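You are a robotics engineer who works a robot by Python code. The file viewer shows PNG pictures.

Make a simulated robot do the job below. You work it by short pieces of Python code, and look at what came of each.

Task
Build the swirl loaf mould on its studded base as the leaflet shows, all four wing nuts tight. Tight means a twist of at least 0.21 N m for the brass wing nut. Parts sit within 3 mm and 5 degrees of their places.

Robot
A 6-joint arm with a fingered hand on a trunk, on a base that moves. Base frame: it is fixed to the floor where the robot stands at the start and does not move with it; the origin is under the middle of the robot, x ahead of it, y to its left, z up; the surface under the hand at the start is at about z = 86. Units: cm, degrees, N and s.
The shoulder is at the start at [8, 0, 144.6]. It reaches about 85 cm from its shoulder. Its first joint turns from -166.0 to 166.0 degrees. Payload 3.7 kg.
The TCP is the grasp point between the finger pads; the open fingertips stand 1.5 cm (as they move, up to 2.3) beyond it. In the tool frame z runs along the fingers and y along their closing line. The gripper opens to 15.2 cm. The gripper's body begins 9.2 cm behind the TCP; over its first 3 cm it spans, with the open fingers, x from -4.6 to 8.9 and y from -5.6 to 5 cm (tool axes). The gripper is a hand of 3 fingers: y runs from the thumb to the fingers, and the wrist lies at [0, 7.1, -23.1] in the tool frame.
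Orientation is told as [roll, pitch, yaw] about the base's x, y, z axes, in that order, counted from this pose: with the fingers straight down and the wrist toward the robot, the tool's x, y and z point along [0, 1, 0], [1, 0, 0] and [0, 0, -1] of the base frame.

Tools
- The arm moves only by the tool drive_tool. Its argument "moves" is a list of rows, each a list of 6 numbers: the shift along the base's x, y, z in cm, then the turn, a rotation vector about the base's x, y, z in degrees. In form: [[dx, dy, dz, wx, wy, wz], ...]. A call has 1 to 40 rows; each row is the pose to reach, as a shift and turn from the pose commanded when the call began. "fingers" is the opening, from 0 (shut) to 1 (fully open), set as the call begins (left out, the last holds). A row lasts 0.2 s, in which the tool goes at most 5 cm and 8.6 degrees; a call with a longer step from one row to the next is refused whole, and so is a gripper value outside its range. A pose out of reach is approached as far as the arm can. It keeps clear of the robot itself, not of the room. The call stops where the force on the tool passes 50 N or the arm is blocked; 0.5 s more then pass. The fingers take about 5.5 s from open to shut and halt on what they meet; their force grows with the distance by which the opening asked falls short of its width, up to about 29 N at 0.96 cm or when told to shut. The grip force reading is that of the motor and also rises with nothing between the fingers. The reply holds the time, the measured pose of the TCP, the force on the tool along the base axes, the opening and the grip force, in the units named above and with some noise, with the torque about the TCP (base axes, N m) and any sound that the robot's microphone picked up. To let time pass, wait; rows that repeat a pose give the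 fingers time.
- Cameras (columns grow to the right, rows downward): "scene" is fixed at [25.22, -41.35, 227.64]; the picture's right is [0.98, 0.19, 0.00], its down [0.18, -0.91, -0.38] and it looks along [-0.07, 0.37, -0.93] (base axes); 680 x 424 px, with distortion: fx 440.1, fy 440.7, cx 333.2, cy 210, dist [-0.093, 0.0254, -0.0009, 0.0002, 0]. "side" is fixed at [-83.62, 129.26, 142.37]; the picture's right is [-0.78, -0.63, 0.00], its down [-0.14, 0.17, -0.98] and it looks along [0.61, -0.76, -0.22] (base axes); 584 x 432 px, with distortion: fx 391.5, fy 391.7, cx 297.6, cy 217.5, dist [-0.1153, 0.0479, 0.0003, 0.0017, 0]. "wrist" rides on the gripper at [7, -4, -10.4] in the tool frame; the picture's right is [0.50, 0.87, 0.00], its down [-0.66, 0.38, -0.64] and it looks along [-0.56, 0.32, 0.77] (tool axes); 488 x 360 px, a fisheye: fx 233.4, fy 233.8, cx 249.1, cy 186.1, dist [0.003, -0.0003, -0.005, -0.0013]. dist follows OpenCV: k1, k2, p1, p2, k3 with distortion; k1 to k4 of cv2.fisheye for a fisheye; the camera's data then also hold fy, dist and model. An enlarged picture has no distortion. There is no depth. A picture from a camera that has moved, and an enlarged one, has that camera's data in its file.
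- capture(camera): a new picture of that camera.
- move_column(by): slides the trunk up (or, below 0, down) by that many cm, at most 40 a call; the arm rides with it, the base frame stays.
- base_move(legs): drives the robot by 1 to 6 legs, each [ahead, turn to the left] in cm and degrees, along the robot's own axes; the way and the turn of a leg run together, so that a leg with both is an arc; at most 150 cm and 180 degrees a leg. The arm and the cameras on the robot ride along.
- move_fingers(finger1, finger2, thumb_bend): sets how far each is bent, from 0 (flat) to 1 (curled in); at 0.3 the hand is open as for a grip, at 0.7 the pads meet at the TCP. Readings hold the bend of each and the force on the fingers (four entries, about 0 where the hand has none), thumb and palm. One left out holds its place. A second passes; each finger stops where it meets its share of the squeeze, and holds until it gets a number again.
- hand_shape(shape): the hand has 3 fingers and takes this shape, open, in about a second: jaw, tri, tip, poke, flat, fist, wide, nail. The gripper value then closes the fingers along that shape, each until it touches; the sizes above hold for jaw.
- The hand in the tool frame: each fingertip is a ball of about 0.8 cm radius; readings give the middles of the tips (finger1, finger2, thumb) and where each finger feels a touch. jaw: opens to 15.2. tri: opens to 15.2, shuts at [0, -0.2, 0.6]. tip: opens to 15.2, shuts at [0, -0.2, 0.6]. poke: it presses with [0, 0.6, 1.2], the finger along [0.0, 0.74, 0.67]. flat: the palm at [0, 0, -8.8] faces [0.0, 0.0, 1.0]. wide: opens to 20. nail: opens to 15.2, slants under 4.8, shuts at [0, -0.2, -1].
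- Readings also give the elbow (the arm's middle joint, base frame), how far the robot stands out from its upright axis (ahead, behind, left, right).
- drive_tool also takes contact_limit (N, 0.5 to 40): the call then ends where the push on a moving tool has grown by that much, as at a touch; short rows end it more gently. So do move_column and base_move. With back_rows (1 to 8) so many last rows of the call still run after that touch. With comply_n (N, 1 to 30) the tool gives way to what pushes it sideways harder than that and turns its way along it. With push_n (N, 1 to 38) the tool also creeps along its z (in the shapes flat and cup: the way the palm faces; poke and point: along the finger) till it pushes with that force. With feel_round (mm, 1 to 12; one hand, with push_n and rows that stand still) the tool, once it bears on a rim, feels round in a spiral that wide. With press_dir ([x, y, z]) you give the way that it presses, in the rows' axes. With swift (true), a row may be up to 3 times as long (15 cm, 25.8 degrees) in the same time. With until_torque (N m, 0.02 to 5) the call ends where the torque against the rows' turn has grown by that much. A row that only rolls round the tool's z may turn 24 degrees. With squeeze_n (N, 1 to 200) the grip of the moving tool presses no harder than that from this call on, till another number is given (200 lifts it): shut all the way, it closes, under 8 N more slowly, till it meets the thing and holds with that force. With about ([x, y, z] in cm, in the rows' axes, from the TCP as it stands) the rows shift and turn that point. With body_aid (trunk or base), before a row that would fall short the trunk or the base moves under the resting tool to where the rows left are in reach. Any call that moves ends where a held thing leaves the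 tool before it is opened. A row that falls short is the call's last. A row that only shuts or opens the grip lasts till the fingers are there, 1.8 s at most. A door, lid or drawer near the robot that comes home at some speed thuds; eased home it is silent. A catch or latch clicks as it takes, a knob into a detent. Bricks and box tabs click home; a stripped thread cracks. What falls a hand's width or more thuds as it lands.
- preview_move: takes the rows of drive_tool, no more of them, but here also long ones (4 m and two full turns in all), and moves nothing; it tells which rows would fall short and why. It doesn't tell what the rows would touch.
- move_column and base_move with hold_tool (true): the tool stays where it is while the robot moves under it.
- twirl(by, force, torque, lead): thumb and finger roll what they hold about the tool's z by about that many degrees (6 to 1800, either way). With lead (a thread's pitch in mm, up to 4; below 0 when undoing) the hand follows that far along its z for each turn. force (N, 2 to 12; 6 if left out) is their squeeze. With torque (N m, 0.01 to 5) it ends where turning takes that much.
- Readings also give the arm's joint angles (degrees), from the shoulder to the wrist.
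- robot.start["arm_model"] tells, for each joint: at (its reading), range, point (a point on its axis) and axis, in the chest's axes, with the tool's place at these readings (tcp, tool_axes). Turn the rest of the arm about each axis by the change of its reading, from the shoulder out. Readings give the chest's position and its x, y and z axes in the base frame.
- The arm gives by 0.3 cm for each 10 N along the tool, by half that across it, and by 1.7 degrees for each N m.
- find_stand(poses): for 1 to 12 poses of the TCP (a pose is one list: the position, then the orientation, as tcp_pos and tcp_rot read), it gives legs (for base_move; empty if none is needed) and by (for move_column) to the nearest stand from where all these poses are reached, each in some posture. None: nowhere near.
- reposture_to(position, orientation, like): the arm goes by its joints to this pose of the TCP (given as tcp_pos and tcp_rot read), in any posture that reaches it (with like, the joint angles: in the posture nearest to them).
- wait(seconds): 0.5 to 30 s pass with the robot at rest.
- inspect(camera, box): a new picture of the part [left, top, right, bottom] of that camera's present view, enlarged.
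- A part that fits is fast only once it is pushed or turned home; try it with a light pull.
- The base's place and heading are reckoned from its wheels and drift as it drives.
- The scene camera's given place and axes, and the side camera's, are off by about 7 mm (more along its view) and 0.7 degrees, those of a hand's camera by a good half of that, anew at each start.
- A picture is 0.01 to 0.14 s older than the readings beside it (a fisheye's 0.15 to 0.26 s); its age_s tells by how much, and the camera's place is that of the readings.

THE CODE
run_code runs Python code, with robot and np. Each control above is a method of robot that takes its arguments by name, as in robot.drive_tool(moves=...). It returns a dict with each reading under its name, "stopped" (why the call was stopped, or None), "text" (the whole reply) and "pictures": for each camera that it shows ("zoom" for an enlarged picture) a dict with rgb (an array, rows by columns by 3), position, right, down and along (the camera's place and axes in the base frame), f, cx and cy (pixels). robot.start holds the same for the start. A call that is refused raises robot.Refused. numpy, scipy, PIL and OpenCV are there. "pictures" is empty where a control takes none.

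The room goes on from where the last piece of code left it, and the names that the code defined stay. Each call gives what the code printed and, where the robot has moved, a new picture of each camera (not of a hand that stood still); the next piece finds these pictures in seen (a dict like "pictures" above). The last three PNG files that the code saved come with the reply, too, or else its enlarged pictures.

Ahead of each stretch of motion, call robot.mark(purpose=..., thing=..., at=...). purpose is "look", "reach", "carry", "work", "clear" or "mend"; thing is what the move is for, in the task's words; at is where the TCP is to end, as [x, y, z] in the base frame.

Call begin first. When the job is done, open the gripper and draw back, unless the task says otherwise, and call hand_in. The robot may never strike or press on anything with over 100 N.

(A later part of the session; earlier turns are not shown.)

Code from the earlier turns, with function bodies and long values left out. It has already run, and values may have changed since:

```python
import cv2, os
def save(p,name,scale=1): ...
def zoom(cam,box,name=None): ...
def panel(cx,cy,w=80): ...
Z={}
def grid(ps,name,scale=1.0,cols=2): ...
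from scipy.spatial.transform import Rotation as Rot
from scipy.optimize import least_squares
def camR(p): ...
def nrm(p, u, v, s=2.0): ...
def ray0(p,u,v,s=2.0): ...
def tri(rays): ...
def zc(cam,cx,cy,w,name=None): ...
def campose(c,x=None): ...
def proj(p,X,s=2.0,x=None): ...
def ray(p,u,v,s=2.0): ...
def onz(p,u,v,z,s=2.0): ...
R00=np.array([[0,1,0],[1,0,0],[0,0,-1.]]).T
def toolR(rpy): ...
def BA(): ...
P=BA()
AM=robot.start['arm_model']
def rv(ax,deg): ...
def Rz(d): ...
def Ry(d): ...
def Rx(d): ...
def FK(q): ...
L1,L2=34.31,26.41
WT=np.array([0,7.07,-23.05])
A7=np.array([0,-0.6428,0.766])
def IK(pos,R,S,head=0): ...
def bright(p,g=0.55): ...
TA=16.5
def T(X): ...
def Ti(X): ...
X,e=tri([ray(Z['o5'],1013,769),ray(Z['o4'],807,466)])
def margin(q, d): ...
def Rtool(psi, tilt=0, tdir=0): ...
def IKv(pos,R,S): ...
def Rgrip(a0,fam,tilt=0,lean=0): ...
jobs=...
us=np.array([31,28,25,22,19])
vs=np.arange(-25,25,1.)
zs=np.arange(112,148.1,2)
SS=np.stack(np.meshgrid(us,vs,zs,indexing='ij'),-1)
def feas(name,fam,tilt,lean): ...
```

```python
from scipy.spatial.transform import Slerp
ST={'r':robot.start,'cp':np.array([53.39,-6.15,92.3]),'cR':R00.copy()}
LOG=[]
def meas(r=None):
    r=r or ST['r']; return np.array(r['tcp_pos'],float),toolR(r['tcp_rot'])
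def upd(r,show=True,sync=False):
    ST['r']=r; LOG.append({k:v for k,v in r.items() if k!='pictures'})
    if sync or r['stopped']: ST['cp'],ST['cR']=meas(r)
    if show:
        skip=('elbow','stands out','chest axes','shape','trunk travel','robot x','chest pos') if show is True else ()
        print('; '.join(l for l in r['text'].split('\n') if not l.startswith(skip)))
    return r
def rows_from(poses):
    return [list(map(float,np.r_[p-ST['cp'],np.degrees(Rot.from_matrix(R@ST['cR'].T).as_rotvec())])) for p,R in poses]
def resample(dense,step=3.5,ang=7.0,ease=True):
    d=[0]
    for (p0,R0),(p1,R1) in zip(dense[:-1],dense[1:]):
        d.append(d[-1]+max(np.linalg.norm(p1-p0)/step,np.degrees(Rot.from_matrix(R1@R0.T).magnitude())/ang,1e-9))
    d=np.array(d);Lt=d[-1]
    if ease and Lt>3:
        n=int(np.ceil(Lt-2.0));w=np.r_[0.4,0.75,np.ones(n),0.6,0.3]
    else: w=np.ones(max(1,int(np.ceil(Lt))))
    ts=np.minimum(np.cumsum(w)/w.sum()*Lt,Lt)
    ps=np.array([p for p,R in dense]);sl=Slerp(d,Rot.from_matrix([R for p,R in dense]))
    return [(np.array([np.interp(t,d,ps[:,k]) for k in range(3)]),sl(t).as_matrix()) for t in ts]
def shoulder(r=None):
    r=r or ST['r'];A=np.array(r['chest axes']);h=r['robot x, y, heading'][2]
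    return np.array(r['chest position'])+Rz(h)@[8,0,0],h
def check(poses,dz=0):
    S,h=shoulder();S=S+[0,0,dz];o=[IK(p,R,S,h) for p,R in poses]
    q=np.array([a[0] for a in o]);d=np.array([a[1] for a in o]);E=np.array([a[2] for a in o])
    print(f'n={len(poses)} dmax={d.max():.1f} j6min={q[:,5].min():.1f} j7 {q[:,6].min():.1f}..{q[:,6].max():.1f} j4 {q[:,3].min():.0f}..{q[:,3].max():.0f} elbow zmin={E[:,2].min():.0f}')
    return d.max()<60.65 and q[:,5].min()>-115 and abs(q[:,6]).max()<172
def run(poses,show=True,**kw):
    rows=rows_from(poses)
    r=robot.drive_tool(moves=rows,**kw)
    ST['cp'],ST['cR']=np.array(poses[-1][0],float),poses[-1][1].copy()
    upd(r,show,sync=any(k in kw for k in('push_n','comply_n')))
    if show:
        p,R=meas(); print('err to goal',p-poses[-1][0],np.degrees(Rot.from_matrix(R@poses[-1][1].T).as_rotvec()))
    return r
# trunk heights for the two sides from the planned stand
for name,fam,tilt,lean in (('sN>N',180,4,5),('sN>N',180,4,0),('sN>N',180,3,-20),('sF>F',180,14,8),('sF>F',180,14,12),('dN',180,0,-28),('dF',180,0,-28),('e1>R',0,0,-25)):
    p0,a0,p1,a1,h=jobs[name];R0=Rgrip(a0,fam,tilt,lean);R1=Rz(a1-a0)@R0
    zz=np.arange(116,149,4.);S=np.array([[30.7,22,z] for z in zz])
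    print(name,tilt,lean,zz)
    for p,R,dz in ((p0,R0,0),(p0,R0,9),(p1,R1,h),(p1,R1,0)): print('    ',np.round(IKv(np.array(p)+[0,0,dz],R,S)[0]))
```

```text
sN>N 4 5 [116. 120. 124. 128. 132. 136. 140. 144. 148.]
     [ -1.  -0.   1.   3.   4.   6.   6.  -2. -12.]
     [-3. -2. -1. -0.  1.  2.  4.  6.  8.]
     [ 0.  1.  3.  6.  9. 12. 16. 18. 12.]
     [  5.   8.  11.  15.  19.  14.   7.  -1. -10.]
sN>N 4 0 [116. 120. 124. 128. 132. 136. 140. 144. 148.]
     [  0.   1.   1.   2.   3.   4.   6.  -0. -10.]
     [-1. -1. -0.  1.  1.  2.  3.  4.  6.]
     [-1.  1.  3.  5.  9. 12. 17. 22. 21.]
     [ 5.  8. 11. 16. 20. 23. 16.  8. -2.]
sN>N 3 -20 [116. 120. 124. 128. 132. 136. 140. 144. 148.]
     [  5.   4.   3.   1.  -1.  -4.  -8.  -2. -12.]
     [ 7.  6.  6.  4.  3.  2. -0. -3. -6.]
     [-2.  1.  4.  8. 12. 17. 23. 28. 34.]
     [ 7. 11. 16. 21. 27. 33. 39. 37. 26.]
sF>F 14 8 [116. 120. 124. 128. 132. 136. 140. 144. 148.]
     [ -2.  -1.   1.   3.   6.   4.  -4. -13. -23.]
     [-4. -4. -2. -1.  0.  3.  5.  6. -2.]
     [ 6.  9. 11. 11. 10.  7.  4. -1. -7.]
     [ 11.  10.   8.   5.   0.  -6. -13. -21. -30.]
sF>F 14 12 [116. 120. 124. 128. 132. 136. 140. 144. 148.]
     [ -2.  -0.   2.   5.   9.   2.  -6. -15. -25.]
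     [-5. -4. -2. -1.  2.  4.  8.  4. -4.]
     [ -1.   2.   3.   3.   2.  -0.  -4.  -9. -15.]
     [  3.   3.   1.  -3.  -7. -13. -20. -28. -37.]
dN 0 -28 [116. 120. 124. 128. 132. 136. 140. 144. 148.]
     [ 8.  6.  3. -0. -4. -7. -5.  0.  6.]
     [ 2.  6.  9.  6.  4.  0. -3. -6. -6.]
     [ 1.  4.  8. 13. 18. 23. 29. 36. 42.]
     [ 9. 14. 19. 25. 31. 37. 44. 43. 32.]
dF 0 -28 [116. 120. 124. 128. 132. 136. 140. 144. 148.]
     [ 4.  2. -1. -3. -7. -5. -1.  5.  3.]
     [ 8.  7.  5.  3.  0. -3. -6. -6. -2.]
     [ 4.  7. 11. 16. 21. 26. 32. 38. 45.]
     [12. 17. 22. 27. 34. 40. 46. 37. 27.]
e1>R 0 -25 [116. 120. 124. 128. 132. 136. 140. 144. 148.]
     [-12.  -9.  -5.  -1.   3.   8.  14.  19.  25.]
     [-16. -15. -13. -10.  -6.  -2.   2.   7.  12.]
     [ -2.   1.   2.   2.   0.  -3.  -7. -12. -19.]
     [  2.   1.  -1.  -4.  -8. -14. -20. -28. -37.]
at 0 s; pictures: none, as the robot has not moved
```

```python
def table(name,fam,tilt,lean,Suv):
    p0,a0,p1,a1,h=jobs[name];R0=Rgrip(a0,fam,tilt,lean);R1=Rz(a1-a0)@R0
    zz=np.arange(116,149,4.);S=np.array([[*Suv,z] for z in zz])
    print(name,fam,tilt,lean,Suv,zz)
    for p,R,dz in ((p0,R0,0),(p0,R0,9),(p1,R1,h),(p1,R1,0)):
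        m,j=IKv(np.array(p)+[0,0,dz],R,S);print('    ',np.round(m),int(j[4]))
for a in (('sN>N',240,6,-25),('sN>N',240,6,-30),('sF>F',240,14,-25),('dN',240,0,-25),('dF',240,0,-25)): table(*a,(30.6,21))
for a in (('e1>L',240,0,-35),('e2>R',240,0,0)): table(*a,(29.5,14.5))
us=np.arange(31,5,-3.);vs=np.arange(8,25,1.);SS=np.stack(np.meshgrid(us,vs,zs,indexing='ij'),-1)
for name in ('e1>L','e2>L'):
    for fam in range(0,360,60):
        txt=''
        for lean in (-45,-35,-25,-15,0,15,25,35,45):
            M=feas(name,fam,0,lean)
            if M.max()>0:
                i,j=np.unravel_index(M.argmax(),M.shape);txt+=f' | l{lean}: {M.max():.0f}@{us[i]},{vs[j]:.0f}'
        if txt: print(name,fam,txt)
```

```text
sN>N 240 6 -25 (30.6, 21) [116. 120. 124. 128. 132. 136. 140. 144. 148.]
     [ 15.  19.  20.  17.  12.   6.  -1.  -9. -18.] 110
     [ 9. 11. 14. 18. 21. 18. 13.  8.  1.] 113
     [-27. -25. -23. -19. -16. -11.  -7.  -1.   5.] 73
     [-20. -17. -13.  -8.  -2.   3.  10.  17.  16.] 62
sN>N 240 6 -30 (30.6, 21) [116. 120. 124. 128. 132. 136. 140. 144. 148.]
     [ 15.  20.  20.  17.  12.   6.  -1. -10. -19.] 111
     [ 9. 11. 14. 19. 21. 18. 13.  8.  1.] 113
     [-27. -25. -22. -19. -15. -10.  -5.   1.   7.] 71
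     [-20. -16. -11.  -6.  -0.   6.  12.  20.  23.] 61
sF>F 240 14 -25 (30.6, 21) [116. 120. 124. 128. 132. 136. 140. 144. 148.]
     [ 12.  11.   9.   5.   0.  -6. -13. -21. -30.] 109
     [  8.  11.  12.  11.   9.   6.   2.  -4. -11.] 113
     [-11. -10.  -7.  -4.  -1.   4.   8.  14.  20.] 74
     [-5. -2.  3.  7. 12. 18. 18.  9. -0.] 64
dN 240 0 -25 (30.6, 21) [116. 120. 124. 128. 132. 136. 140. 144. 148.]
     [-9. -4.  1.  6. 13. 19. 26. 29. 20.] 124
     [-16. -13. -10.  -5.  -0.   5.  11.  17.  24.] 126
     [-25. -23. -21. -17. -14.  -9.  -4.   2.   8.] 72
     [-20. -17. -13.  -8.  -3.   3.  10.  17.  11.] 66
dF 240 0 -25 (30.6, 21) [116. 120. 124. 128. 132. 136. 140. 144. 148.]
     [ 2.  6. 11. 16. 22. 21. 15.  7. -2.] 122
     [-4. -2.  1.  5. 10. 15. 20. 23. 17.] 124
     [-21. -19. -17. -14. -10.  -6.  -1.   5.  12.] 73
     [-16. -13.  -9.  -4.   1.   7.  13.  13.   5.] 67
e1>L 240 0 -35 (29.5, 14.5) [116. 120. 124. 128. 132. 136. 140. 144. 148.]
     [-29. -24. -18. -12.  -6.   1.   9.  16.  24.] 51
     [-37. -34. -30. -25. -20. -14.  -7.  -0.   7.] 59
     [-23. -20. -17. -12.  -7.  -2.   4.   7.   5.] 159
     [-16. -11.  -6.  -0.   6.   7.   5.   2.   0.] 163
e2>R 240 0 0 (29.5, 14.5) [116. 120. 124. 128. 132. 136. 140. 144. 148.]
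     [  8.  12.  12.   9.   5.  -1.  -8. -16. -25.] 100
     [ 4.  5.  8. 11. 13. 10.  6.  1. -6.] 110
     [ 2.  5.  7.  8.  7.  5.  1. -3. -9.] 146
     [  7.   8.   7.   4.   0.  -5. -11. -18. -27.] 139
e1>L 240  | l-45: 10@31.0,23 | l-35: 8@22.0,22 | l-25: 5@22.0,20 | l-15: 0@28.0,13
e1>L 300  | l-35: 2@28.0,8
e2>L 180  | l-45: 4@22.0,10 | l-35: 1@22.0,8
at 0 s; pictures: none, as the robot has not moved
```

```python
def chestT(r=None):
    r=r or ST['r'];return np.array(r['chest position'],float),Rz(r['robot x, y, heading'][2])
def FKw(q,r=None):
    c,Rc=chestT(r);p,R=FK(q);return c+Rc@p,Rc@R
q0=np.array(AM['at'])
q1,d,E=IK([92.4,16.9,99.3],Rgrip(4.35,180,4,4),[30.5,22.4,135],15);print(q1,d)
dense=[]
for t in np.linspace(0,1,81):
    q=q0+(q1-q0)*t
    tt=1-(1-t)**2
    q[1]=q0[1]+(q1[1]-q0[1])*tt;q[3]=q0[3]+(q1[3]-q0[3])*tt
    dense.append(FKw(q))
off=ST['cp']-dense[0][0];print(off)
dense=[(p+off*(1-i/80),R) for i,(p,R) in enumerate(dense)]
poses=resample(dense,4,7.5)
studs=np.array([P['stFL_top'],P['stNL_top'],P['stFR_top'],P['stNR_bot']+[0,0,10.09]])
for i,(p,R) in enumerate(poses):
    r_=max(3.3,8.4-7.6*(i*0.2)/5.5)
    tp=p+np.array([[.866*r_,.5*r_,1],[-.866*r_,.5*r_,1],[0,-r_,1]])@R.T
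    if i%2==0: print(i,p,np.round(np.degrees(np.arccos(-R[2,2]))),tp[:,2],np.round(min(np.linalg.norm((a-b)*[1,1,a[2]>b[2]]) for a in tp for b in studs),1))
check(poses)
print(robot.preview_move(moves=rows_from(poses))['text'])
```

```text
[ 23.27  49.64   0.    61.54  12.63 -68.78 168.71] 55.555621781385355
[0.11 0.03 0.05]
0 [54.16 -6.71 92.52] 2.0 [91.46 91.82 91.29] 7.5
2 [57.21 -9.22 93.76] 11.0 [92.64 94.14 91.56] 11.5
4 [ 60.03 -12.1   95.6 ] 20.0 [94.75 96.77 92.47] 11.9
6 [ 62.1  -14.88  97.69] 27.0 [97.34 99.19 93.89] 8.6
8 [ 63.42 -17.44  99.83] 33.0 [100.06 101.25  95.67] 4.7
10 [ 64.1  -19.68 101.84] 37.0 [102.6  102.89  97.64] 5.0
12 [ 64.27 -21.52 103.59] 39.0 [104.73 104.09  99.62] 8.0
14 [ 64.12 -22.89 105.  ] 39.0 [106.28 104.92 101.47] 8.3
16 [ 63.81 -23.77 106.04] 37.0 [107.23 105.44 103.07] 8.7
18 [ 63.54 -24.16 106.76] 33.0 [107.64 105.76 104.38] 9.5
20 [ 63.45 -24.11 107.23] 28.0 [107.84 105.96 105.24] 9.9
22 [ 63.65 -23.7  107.56] 21.0 [107.82 106.14 105.94] 10.0
24 [ 64.19 -23.01 107.88] 13.0 [107.65 106.46 106.6 ] 10.0
26 [ 65.09 -22.17 108.29] 5.0 [107.52 107.05 107.31] 10.0
28 [ 66.05 -21.48 108.75] 4.0 [107.53 107.78 107.96] 10.2
n=30 dmax=60.4 j6min=-114.1 j7 -4.7..168.7 j4 26..62 elbow zmin=125
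would fall short: row 28 (row 28: the arm is stretched; short by 0.7 cm and 291.0 degrees; another posture of the arm reaches the last pose; with body_aid the robot looks for a place from which the rows are in reach)
fingertips at the last pose, as now bent (base frame): [[60.9, -27.7, 107.4], [63.5, -13.4, 108.5], [74.5, -22.9, 108.8]]
at 0 s; pictures: scene, wrist, side
```

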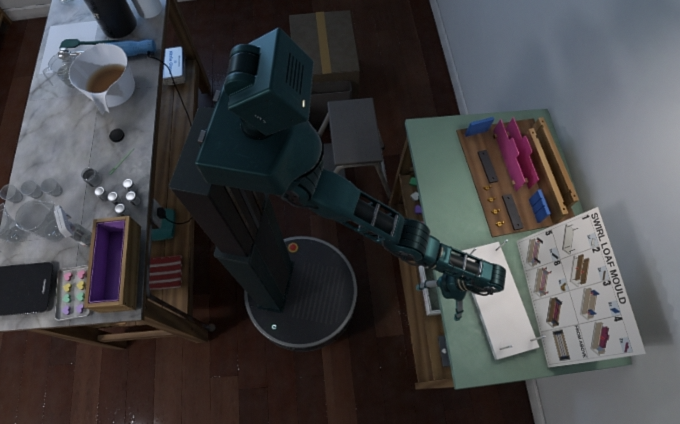

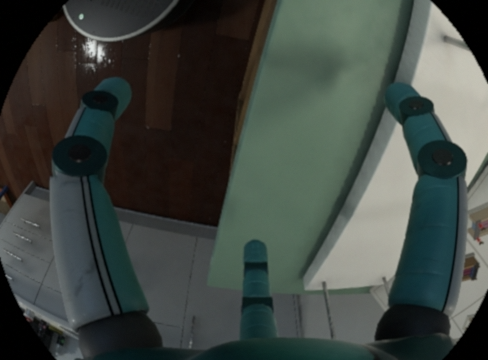

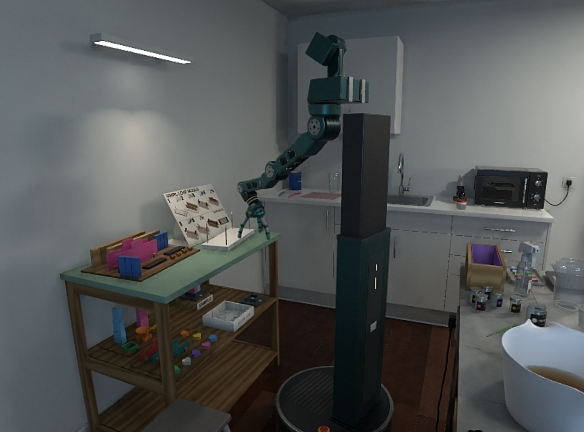

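```python
def rows_from(poses):
    out=[];prev=np.zeros(3)
    for p,R in poses:
        w=np.degrees(Rot.from_matrix(R@ST['cR'].T).as_rotvec());n=np.linalg.norm(w)
        if n>1e-6:
            w2=w*(n-360)/n
            if np.linalg.norm(w2-prev)<np.linalg.norm(w-prev): w=w2
        prev=w;out.append(list(map(float,np.r_[p-ST['cp'],w])))
    return out
dense=[]
for t in np.linspace(0,1,81):
    q=q0+(q1-q0)*t
    tt=1-(1-t)**2.4
    q[1]=q0[1]+(q1[1]-q0[1])*tt;q[3]=q0[3]+(q1[3]-q0[3])*tt;q[0]=q0[0]+(q1[0]-q0[0])*t**2
    dense.append(FKw(q))
dense=[(p+off*(1-i/80),R) for i,(p,R) in enumerate(dense)]
poses=resample(dense,4,7.5)
cl=[]
for i,(p,R) in enumerate(poses):
    r_=max(3.3,8.4-7.6*(i*0.2)/5.5)
    tp=p+np.array([[.866*r_,.5*r_,1],[-.866*r_,.5*r_,1],[0,-r_,1]])@R.T
    cl.append(min(np.linalg.norm((a-b)*[1,1,a[2]>b[2]]) for a in tp for b in studs))
print(np.round(cl,1));check(poses)
print(robot.preview_move(moves=rows_from(poses))['text'])
Z['w0']=zc('wrist',360,280,160);save(Z['w0'],'a.png',2)
print({k:v for k,v in Z['w0'].items() if k!='rgb'},Z['w0']['rgb'].shape)
print({k:v for k,v in robot.start['pictures']['wrist'].items() if k!='rgb'})
Z['w0b']=zc('wrist',430,60,116);save(Z['w0b'],'b.png',2)
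r=robot.capture(camera='wrist');print(r.keys(),r['text'])
```

```text
[ 7.3  8.5 10.7 11.6 10.7 10.   9.8  8.5  7.3  6.7  6.8  7.3  8.1  8.2  8.   7.9  8.1  8.3  8.7  8.9  9.   9.2  9.3  9.3  9.4  9.6  9.7 10.  10.1
 10.2]
n=30 dmax=60.4 j6min=-114.1 j7 -4.7..168.7 j4 26..62 elbow zmin=125
every row is in reach
fingertips at the last pose, as now bent (base frame): [[60.9, -27.7, 107.4], [63.5, -13.4, 108.5], [74.5, -22.9, 108.8]]
{'position': array([ 49.27,   0.84, 102.73]), 'right': array([0.87, 0.5 , 0.  ]), 'down': array([ 0.38, -0.66,  0.64]), 'along': array([ 0.32, -0.56, -0.77]), 'f': 394.0, 'cx': -53.0, 'cy': -2.2, 'age_s': 0.213, 'cam': 'wrist', 'rd': {'stopped': None, 'text': '1.69 times; it has an f, cx and cy of its own', '1.69 times; it has an f, cx and cy of its own': ''}} (488, 488, 3)
{'position': array([ 49.27,   0.84, 102.73]), 'right': array([0.87, 0.5 , 0.  ]), 'down': array([ 0.38, -0.66,  0.64]), 'along': array([ 0.32, -0.56, -0.77]), 'f': 233.4, 'cx': 249.1, 'cy': 186.1, 'fy': 233.8, 'dist': array([ 0.  , -0.  , -0.01, -0.  ]), 'model': 'fisheye', 'age_s': 0.213}
dict_keys(['stopped', 'text', 'taken', 'pictures']) taken
at 0 s; pictures: scene, wrist, side, a.png, b.png
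```

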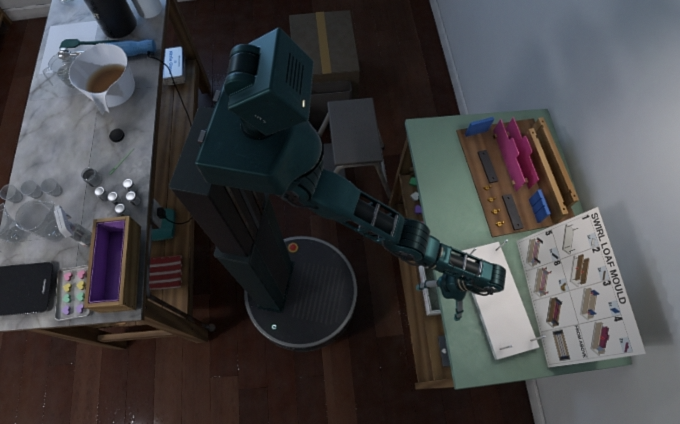

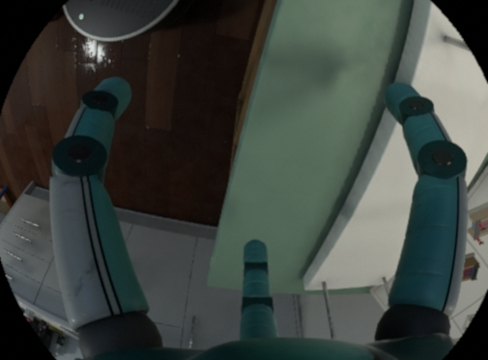

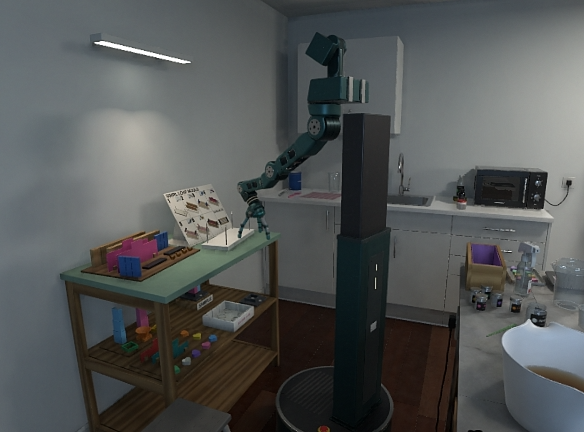

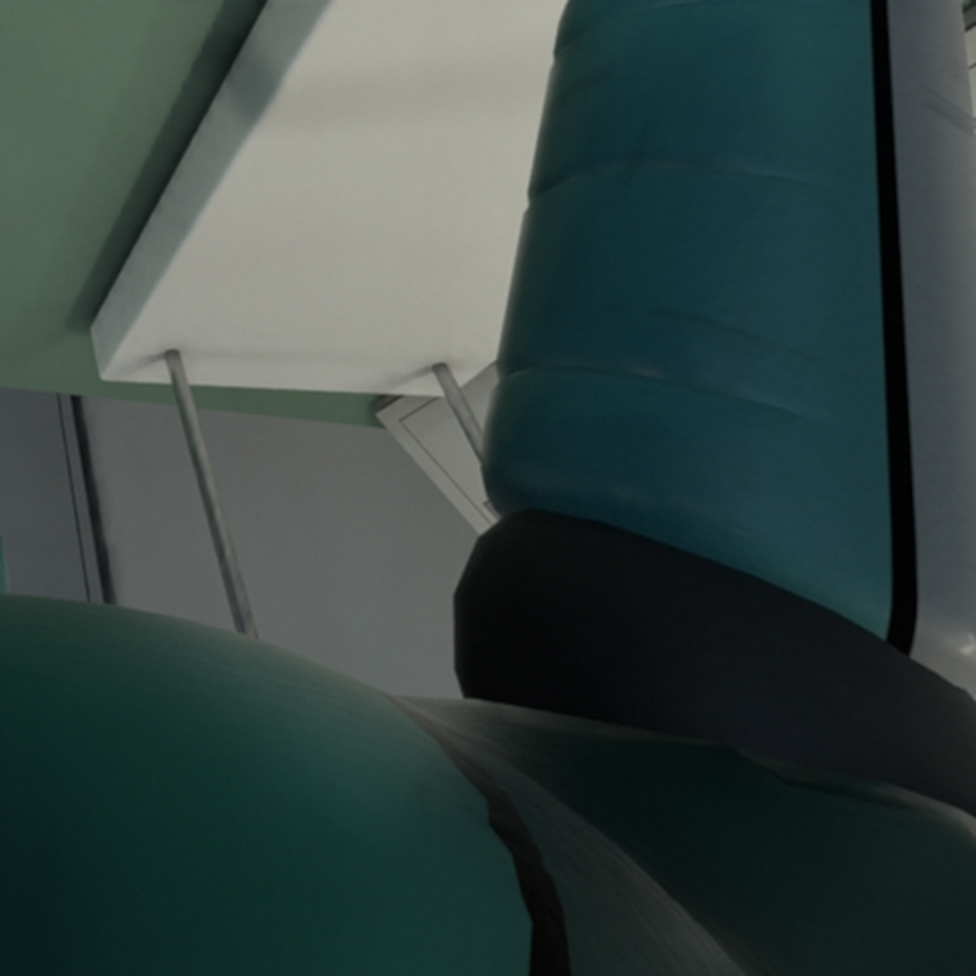

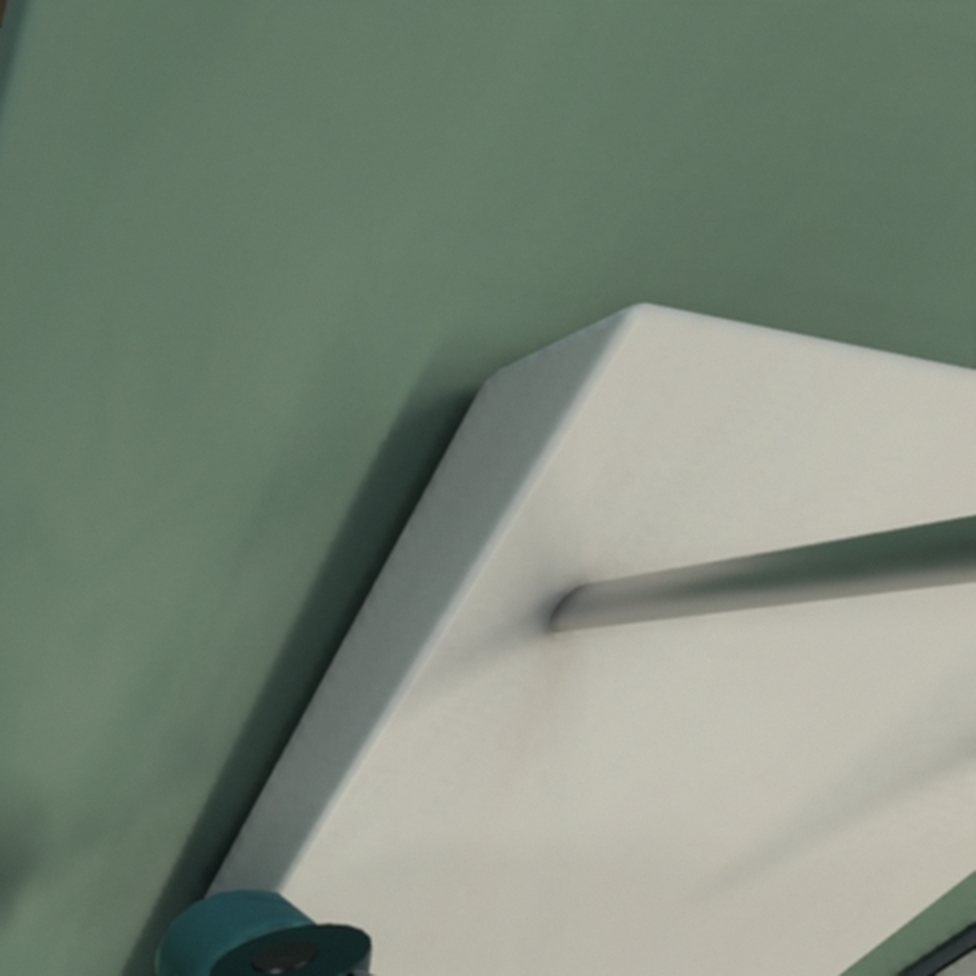

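```python
Z['s3']=zc('side',165,250,97);Z['s4']=zc('side',120,260,97)
Z['w0c']=zc('wrist',105,105,80);Z['w0d']=zc('wrist',403,105,80);Z['w0e']=zc('wrist',256,255,80)
robot.mark(purpose='reach',thing='near side board',at=[float(x) for x in Ti([92.4,16.9,94.3])])
r=run(poses,fingers=0.33,show='all')
Z['b3']=zc('scene',490,262,113);save(Z['b3'],'a.png',2)
def zat(cam,X,w=None):
    # zoom centred on a world point
    p=robot.start['pictures'][cam];o,R=campose(cam);q=(np.asarray(X,float)-o)@R
    K=np.array([[p['f'],0,p['cx']],[0,p['fy'],p['cy']],[0,0,1]])
    uv=cv2.projectPoints(q[None],np.zeros(3),np.zeros(3),K,np.array(p['dist']))[0].ravel()
    return zc(cam,float(uv[0]),float(uv[1]),w or {'scene':110,'side':95}[cam])
Z['h2']=zat('side',meas()[0]+[0,0,3]);save(Z['h2'],'b.png',2)
Z['h3']=zat('scene',meas()[0]);save(Z['h3'],'c.png',2);RD1=r
```

```text
clock: 6.4; tcp_pos: [66.23, -21.33, 108.92]; tcp_rot: [-4.0, 4.0, 169.4]; force: [0.6, 0.3, 0.1]; wrist_torque: [0.02, -0.01, -0.03]; gripper_width: 4.87; finger_force: 0.0; shape: jaw; bend: [0.57, 0.57, 0.57]; finger forces: [0.1, 0.1, 0.0, 0.0, 0.0, 0.1]; fingertips: [[2.94, 1.78, 0.7], [-2.91, 1.65, 0.74], [0.04, -3.37, 0.61]]; joint angles: [23.4, 49.4, 0.0, 61.8, 12.7, -68.9, 168.6]; elbow: [33.87, -11.1, 125.34]; joints allow a turn about the tool's z of: [0.0, -60.0]; trunk travel left (down, up): [-80.6, 3.4]; robot x, y, heading: [0.28, -0.32, -0.0]; stands out: [73.4, 26.8, 30.4, 32.3]; chest position: [-0.11, -0.04, 144.55]; chest axes: [[1.0, 0.0, 0.0], [0.0, 1.0, 0.0001], [0.0, -0.0001, 1.0]]
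err to goal [-0.02  0.03  0.06] [0.01 0.   0.05]
at 6 s; pictures: scene, wrist, side, a.png, b.png, c.png
```

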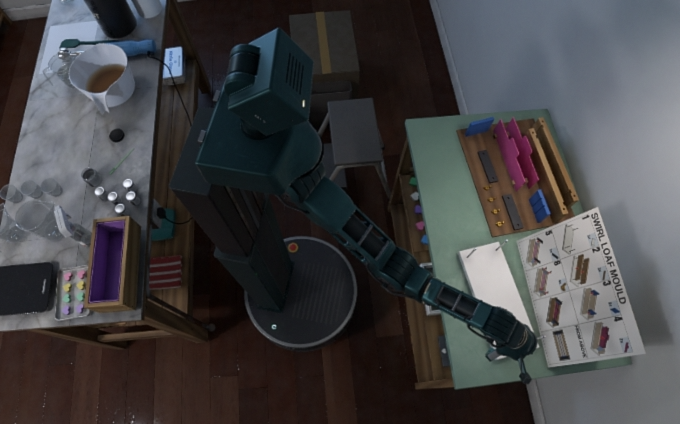

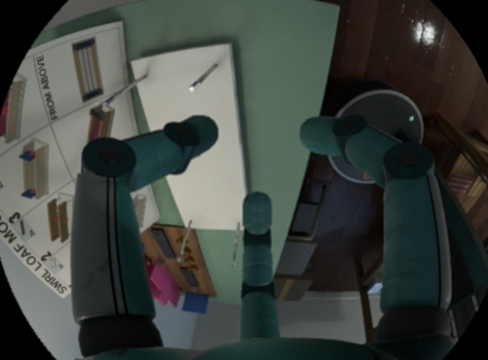

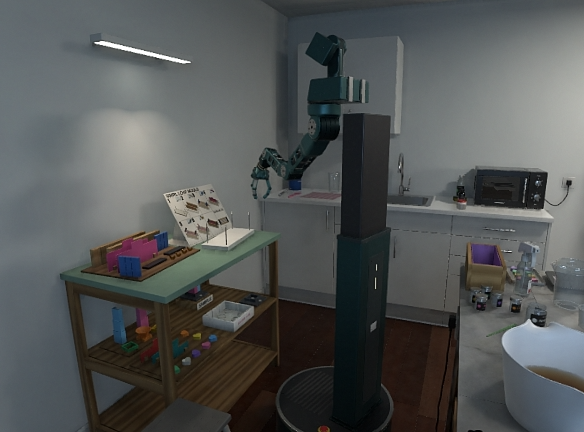

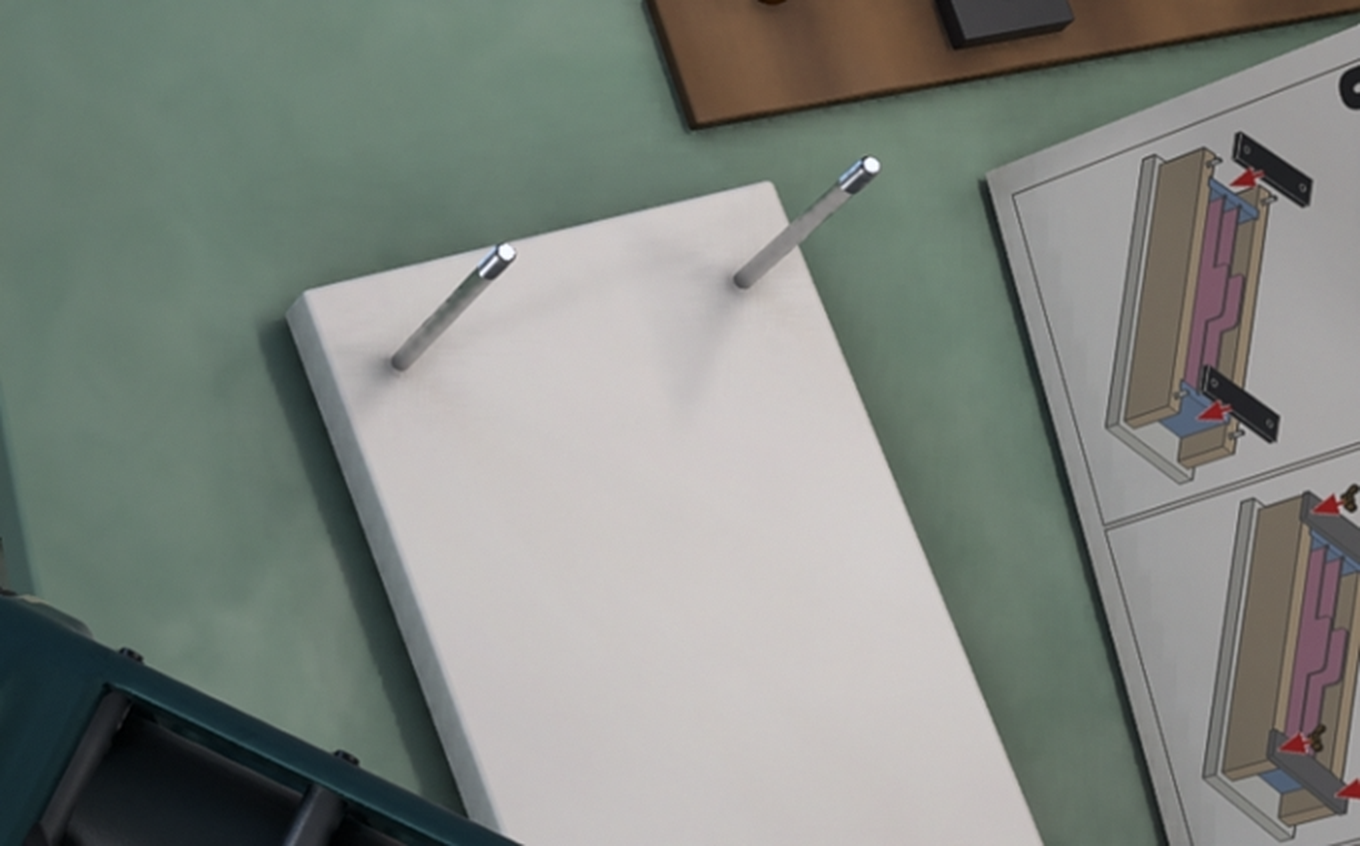

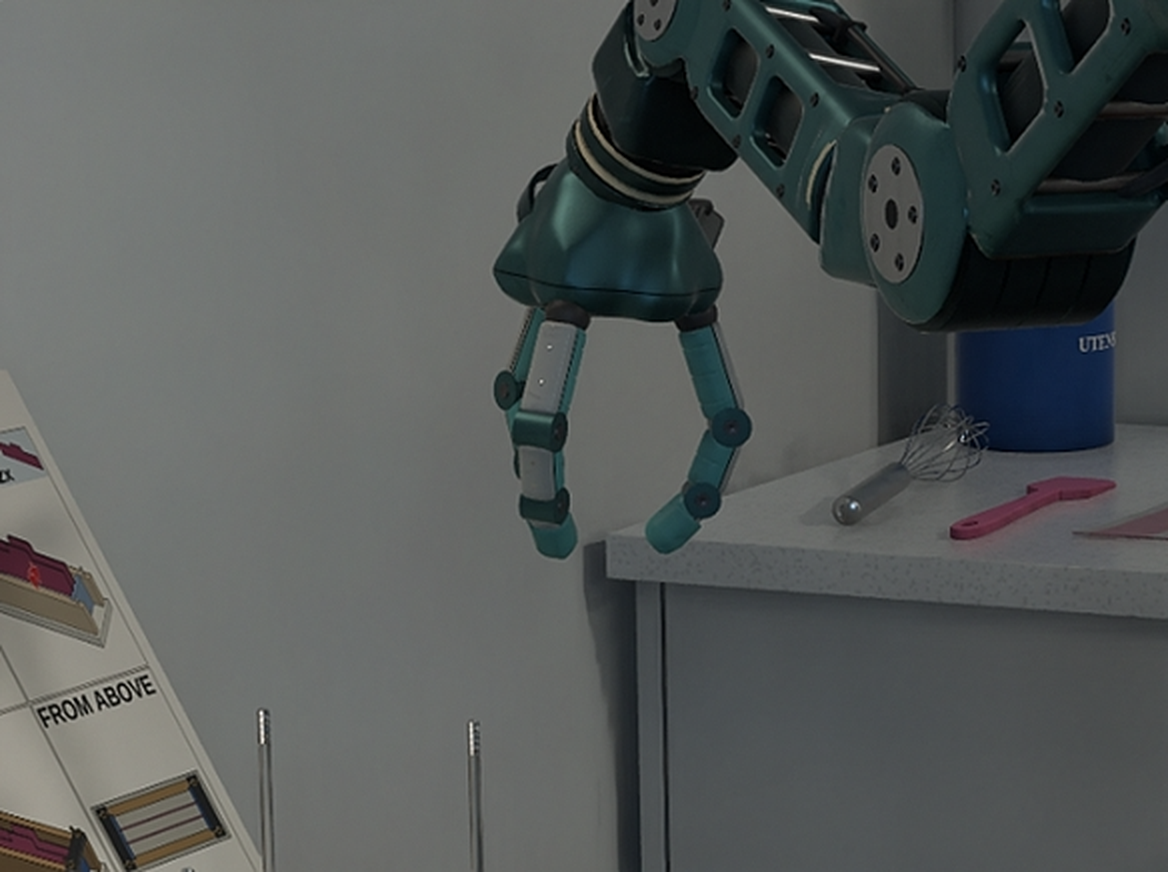

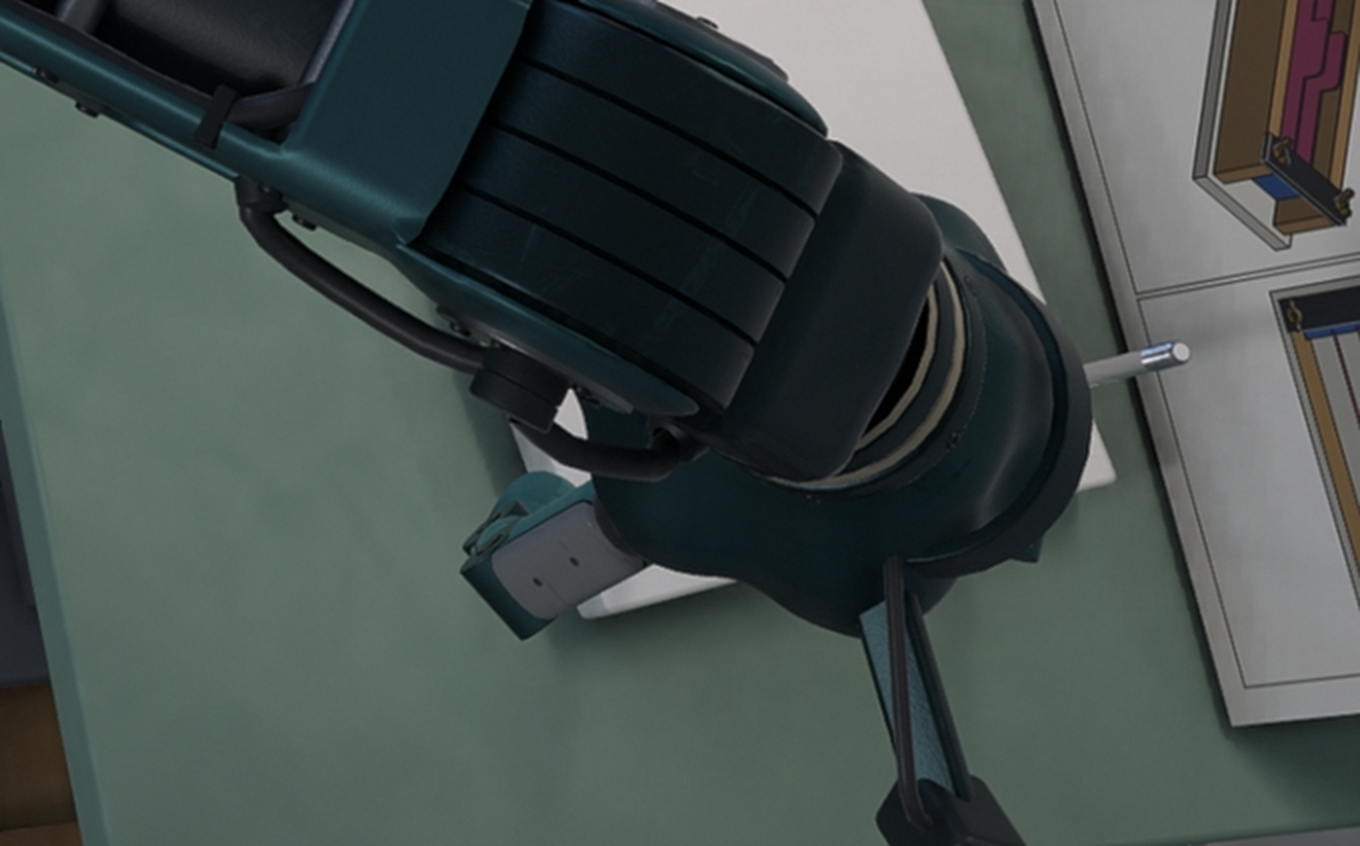

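```python
def zw(cx,cy,w=81):
    cx=min(max(cx,w/2),488-w/2); cy=min(max(cy,w/2),360-w/2)
    p=robot.inspect(camera='wrist',box=[float(x) for x in (cx-w/2,cy-w/2,cx+w/2,cy+w/2)])['pictures']['zoom'];p['cam']='wrist';p['stand']=STAND;p['tcp']=meas()
    return p
STAND=0
for k in ('w0','w0b','w0c','w0d','w0e'): Z[k]['stand']=0;Z[k]['tcp']=meas(robot.start)
Z['w1']=zw(175,75,140);save(Z['w1'],'a.png',2)
Z['w2']=zw(205,255,100);save(Z['w2'],'b.png',2)
Z['w3']=zw(385,135,110);save(bright(Z['w3']),'c.png',2)
for k in ('w0','w1','w2','w3'):
    p,R=Z[k]['tcp'];print(k,np.round(R.T@(Z[k]['position']-p),3).tolist(),np.round(R.T@camR(Z[k]),4).T.tolist(),Z[k]['position'].tolist())
```

```text
w0 [7.04, -4.178, -10.403] [[0.5013, 0.8653, -0.002], [-0.6626, 0.3824, -0.644], [-0.5565, 0.3241, 0.765]] [49.27, 0.84, 102.73]
w1 [6.979, -4.048, -10.364] [[0.4992, 0.8665, -0.0], [-0.6625, 0.3816, -0.6445], [-0.5585, 0.3217, 0.7646]] [68.11, -29.5, 119.03]
w2 [6.979, -4.048, -10.364] [[0.4992, 0.8665, -0.0], [-0.6625, 0.3816, -0.6445], [-0.5585, 0.3217, 0.7646]] [68.11, -29.5, 119.03]
w3 [6.979, -4.048, -10.364] [[0.4992, 0.8665, -0.0], [-0.6625, 0.3816, -0.6445], [-0.5585, 0.3217, 0.7646]] [68.11, -29.5, 119.03]
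at 6 s; pictures: a.png, b.png, c.png
```

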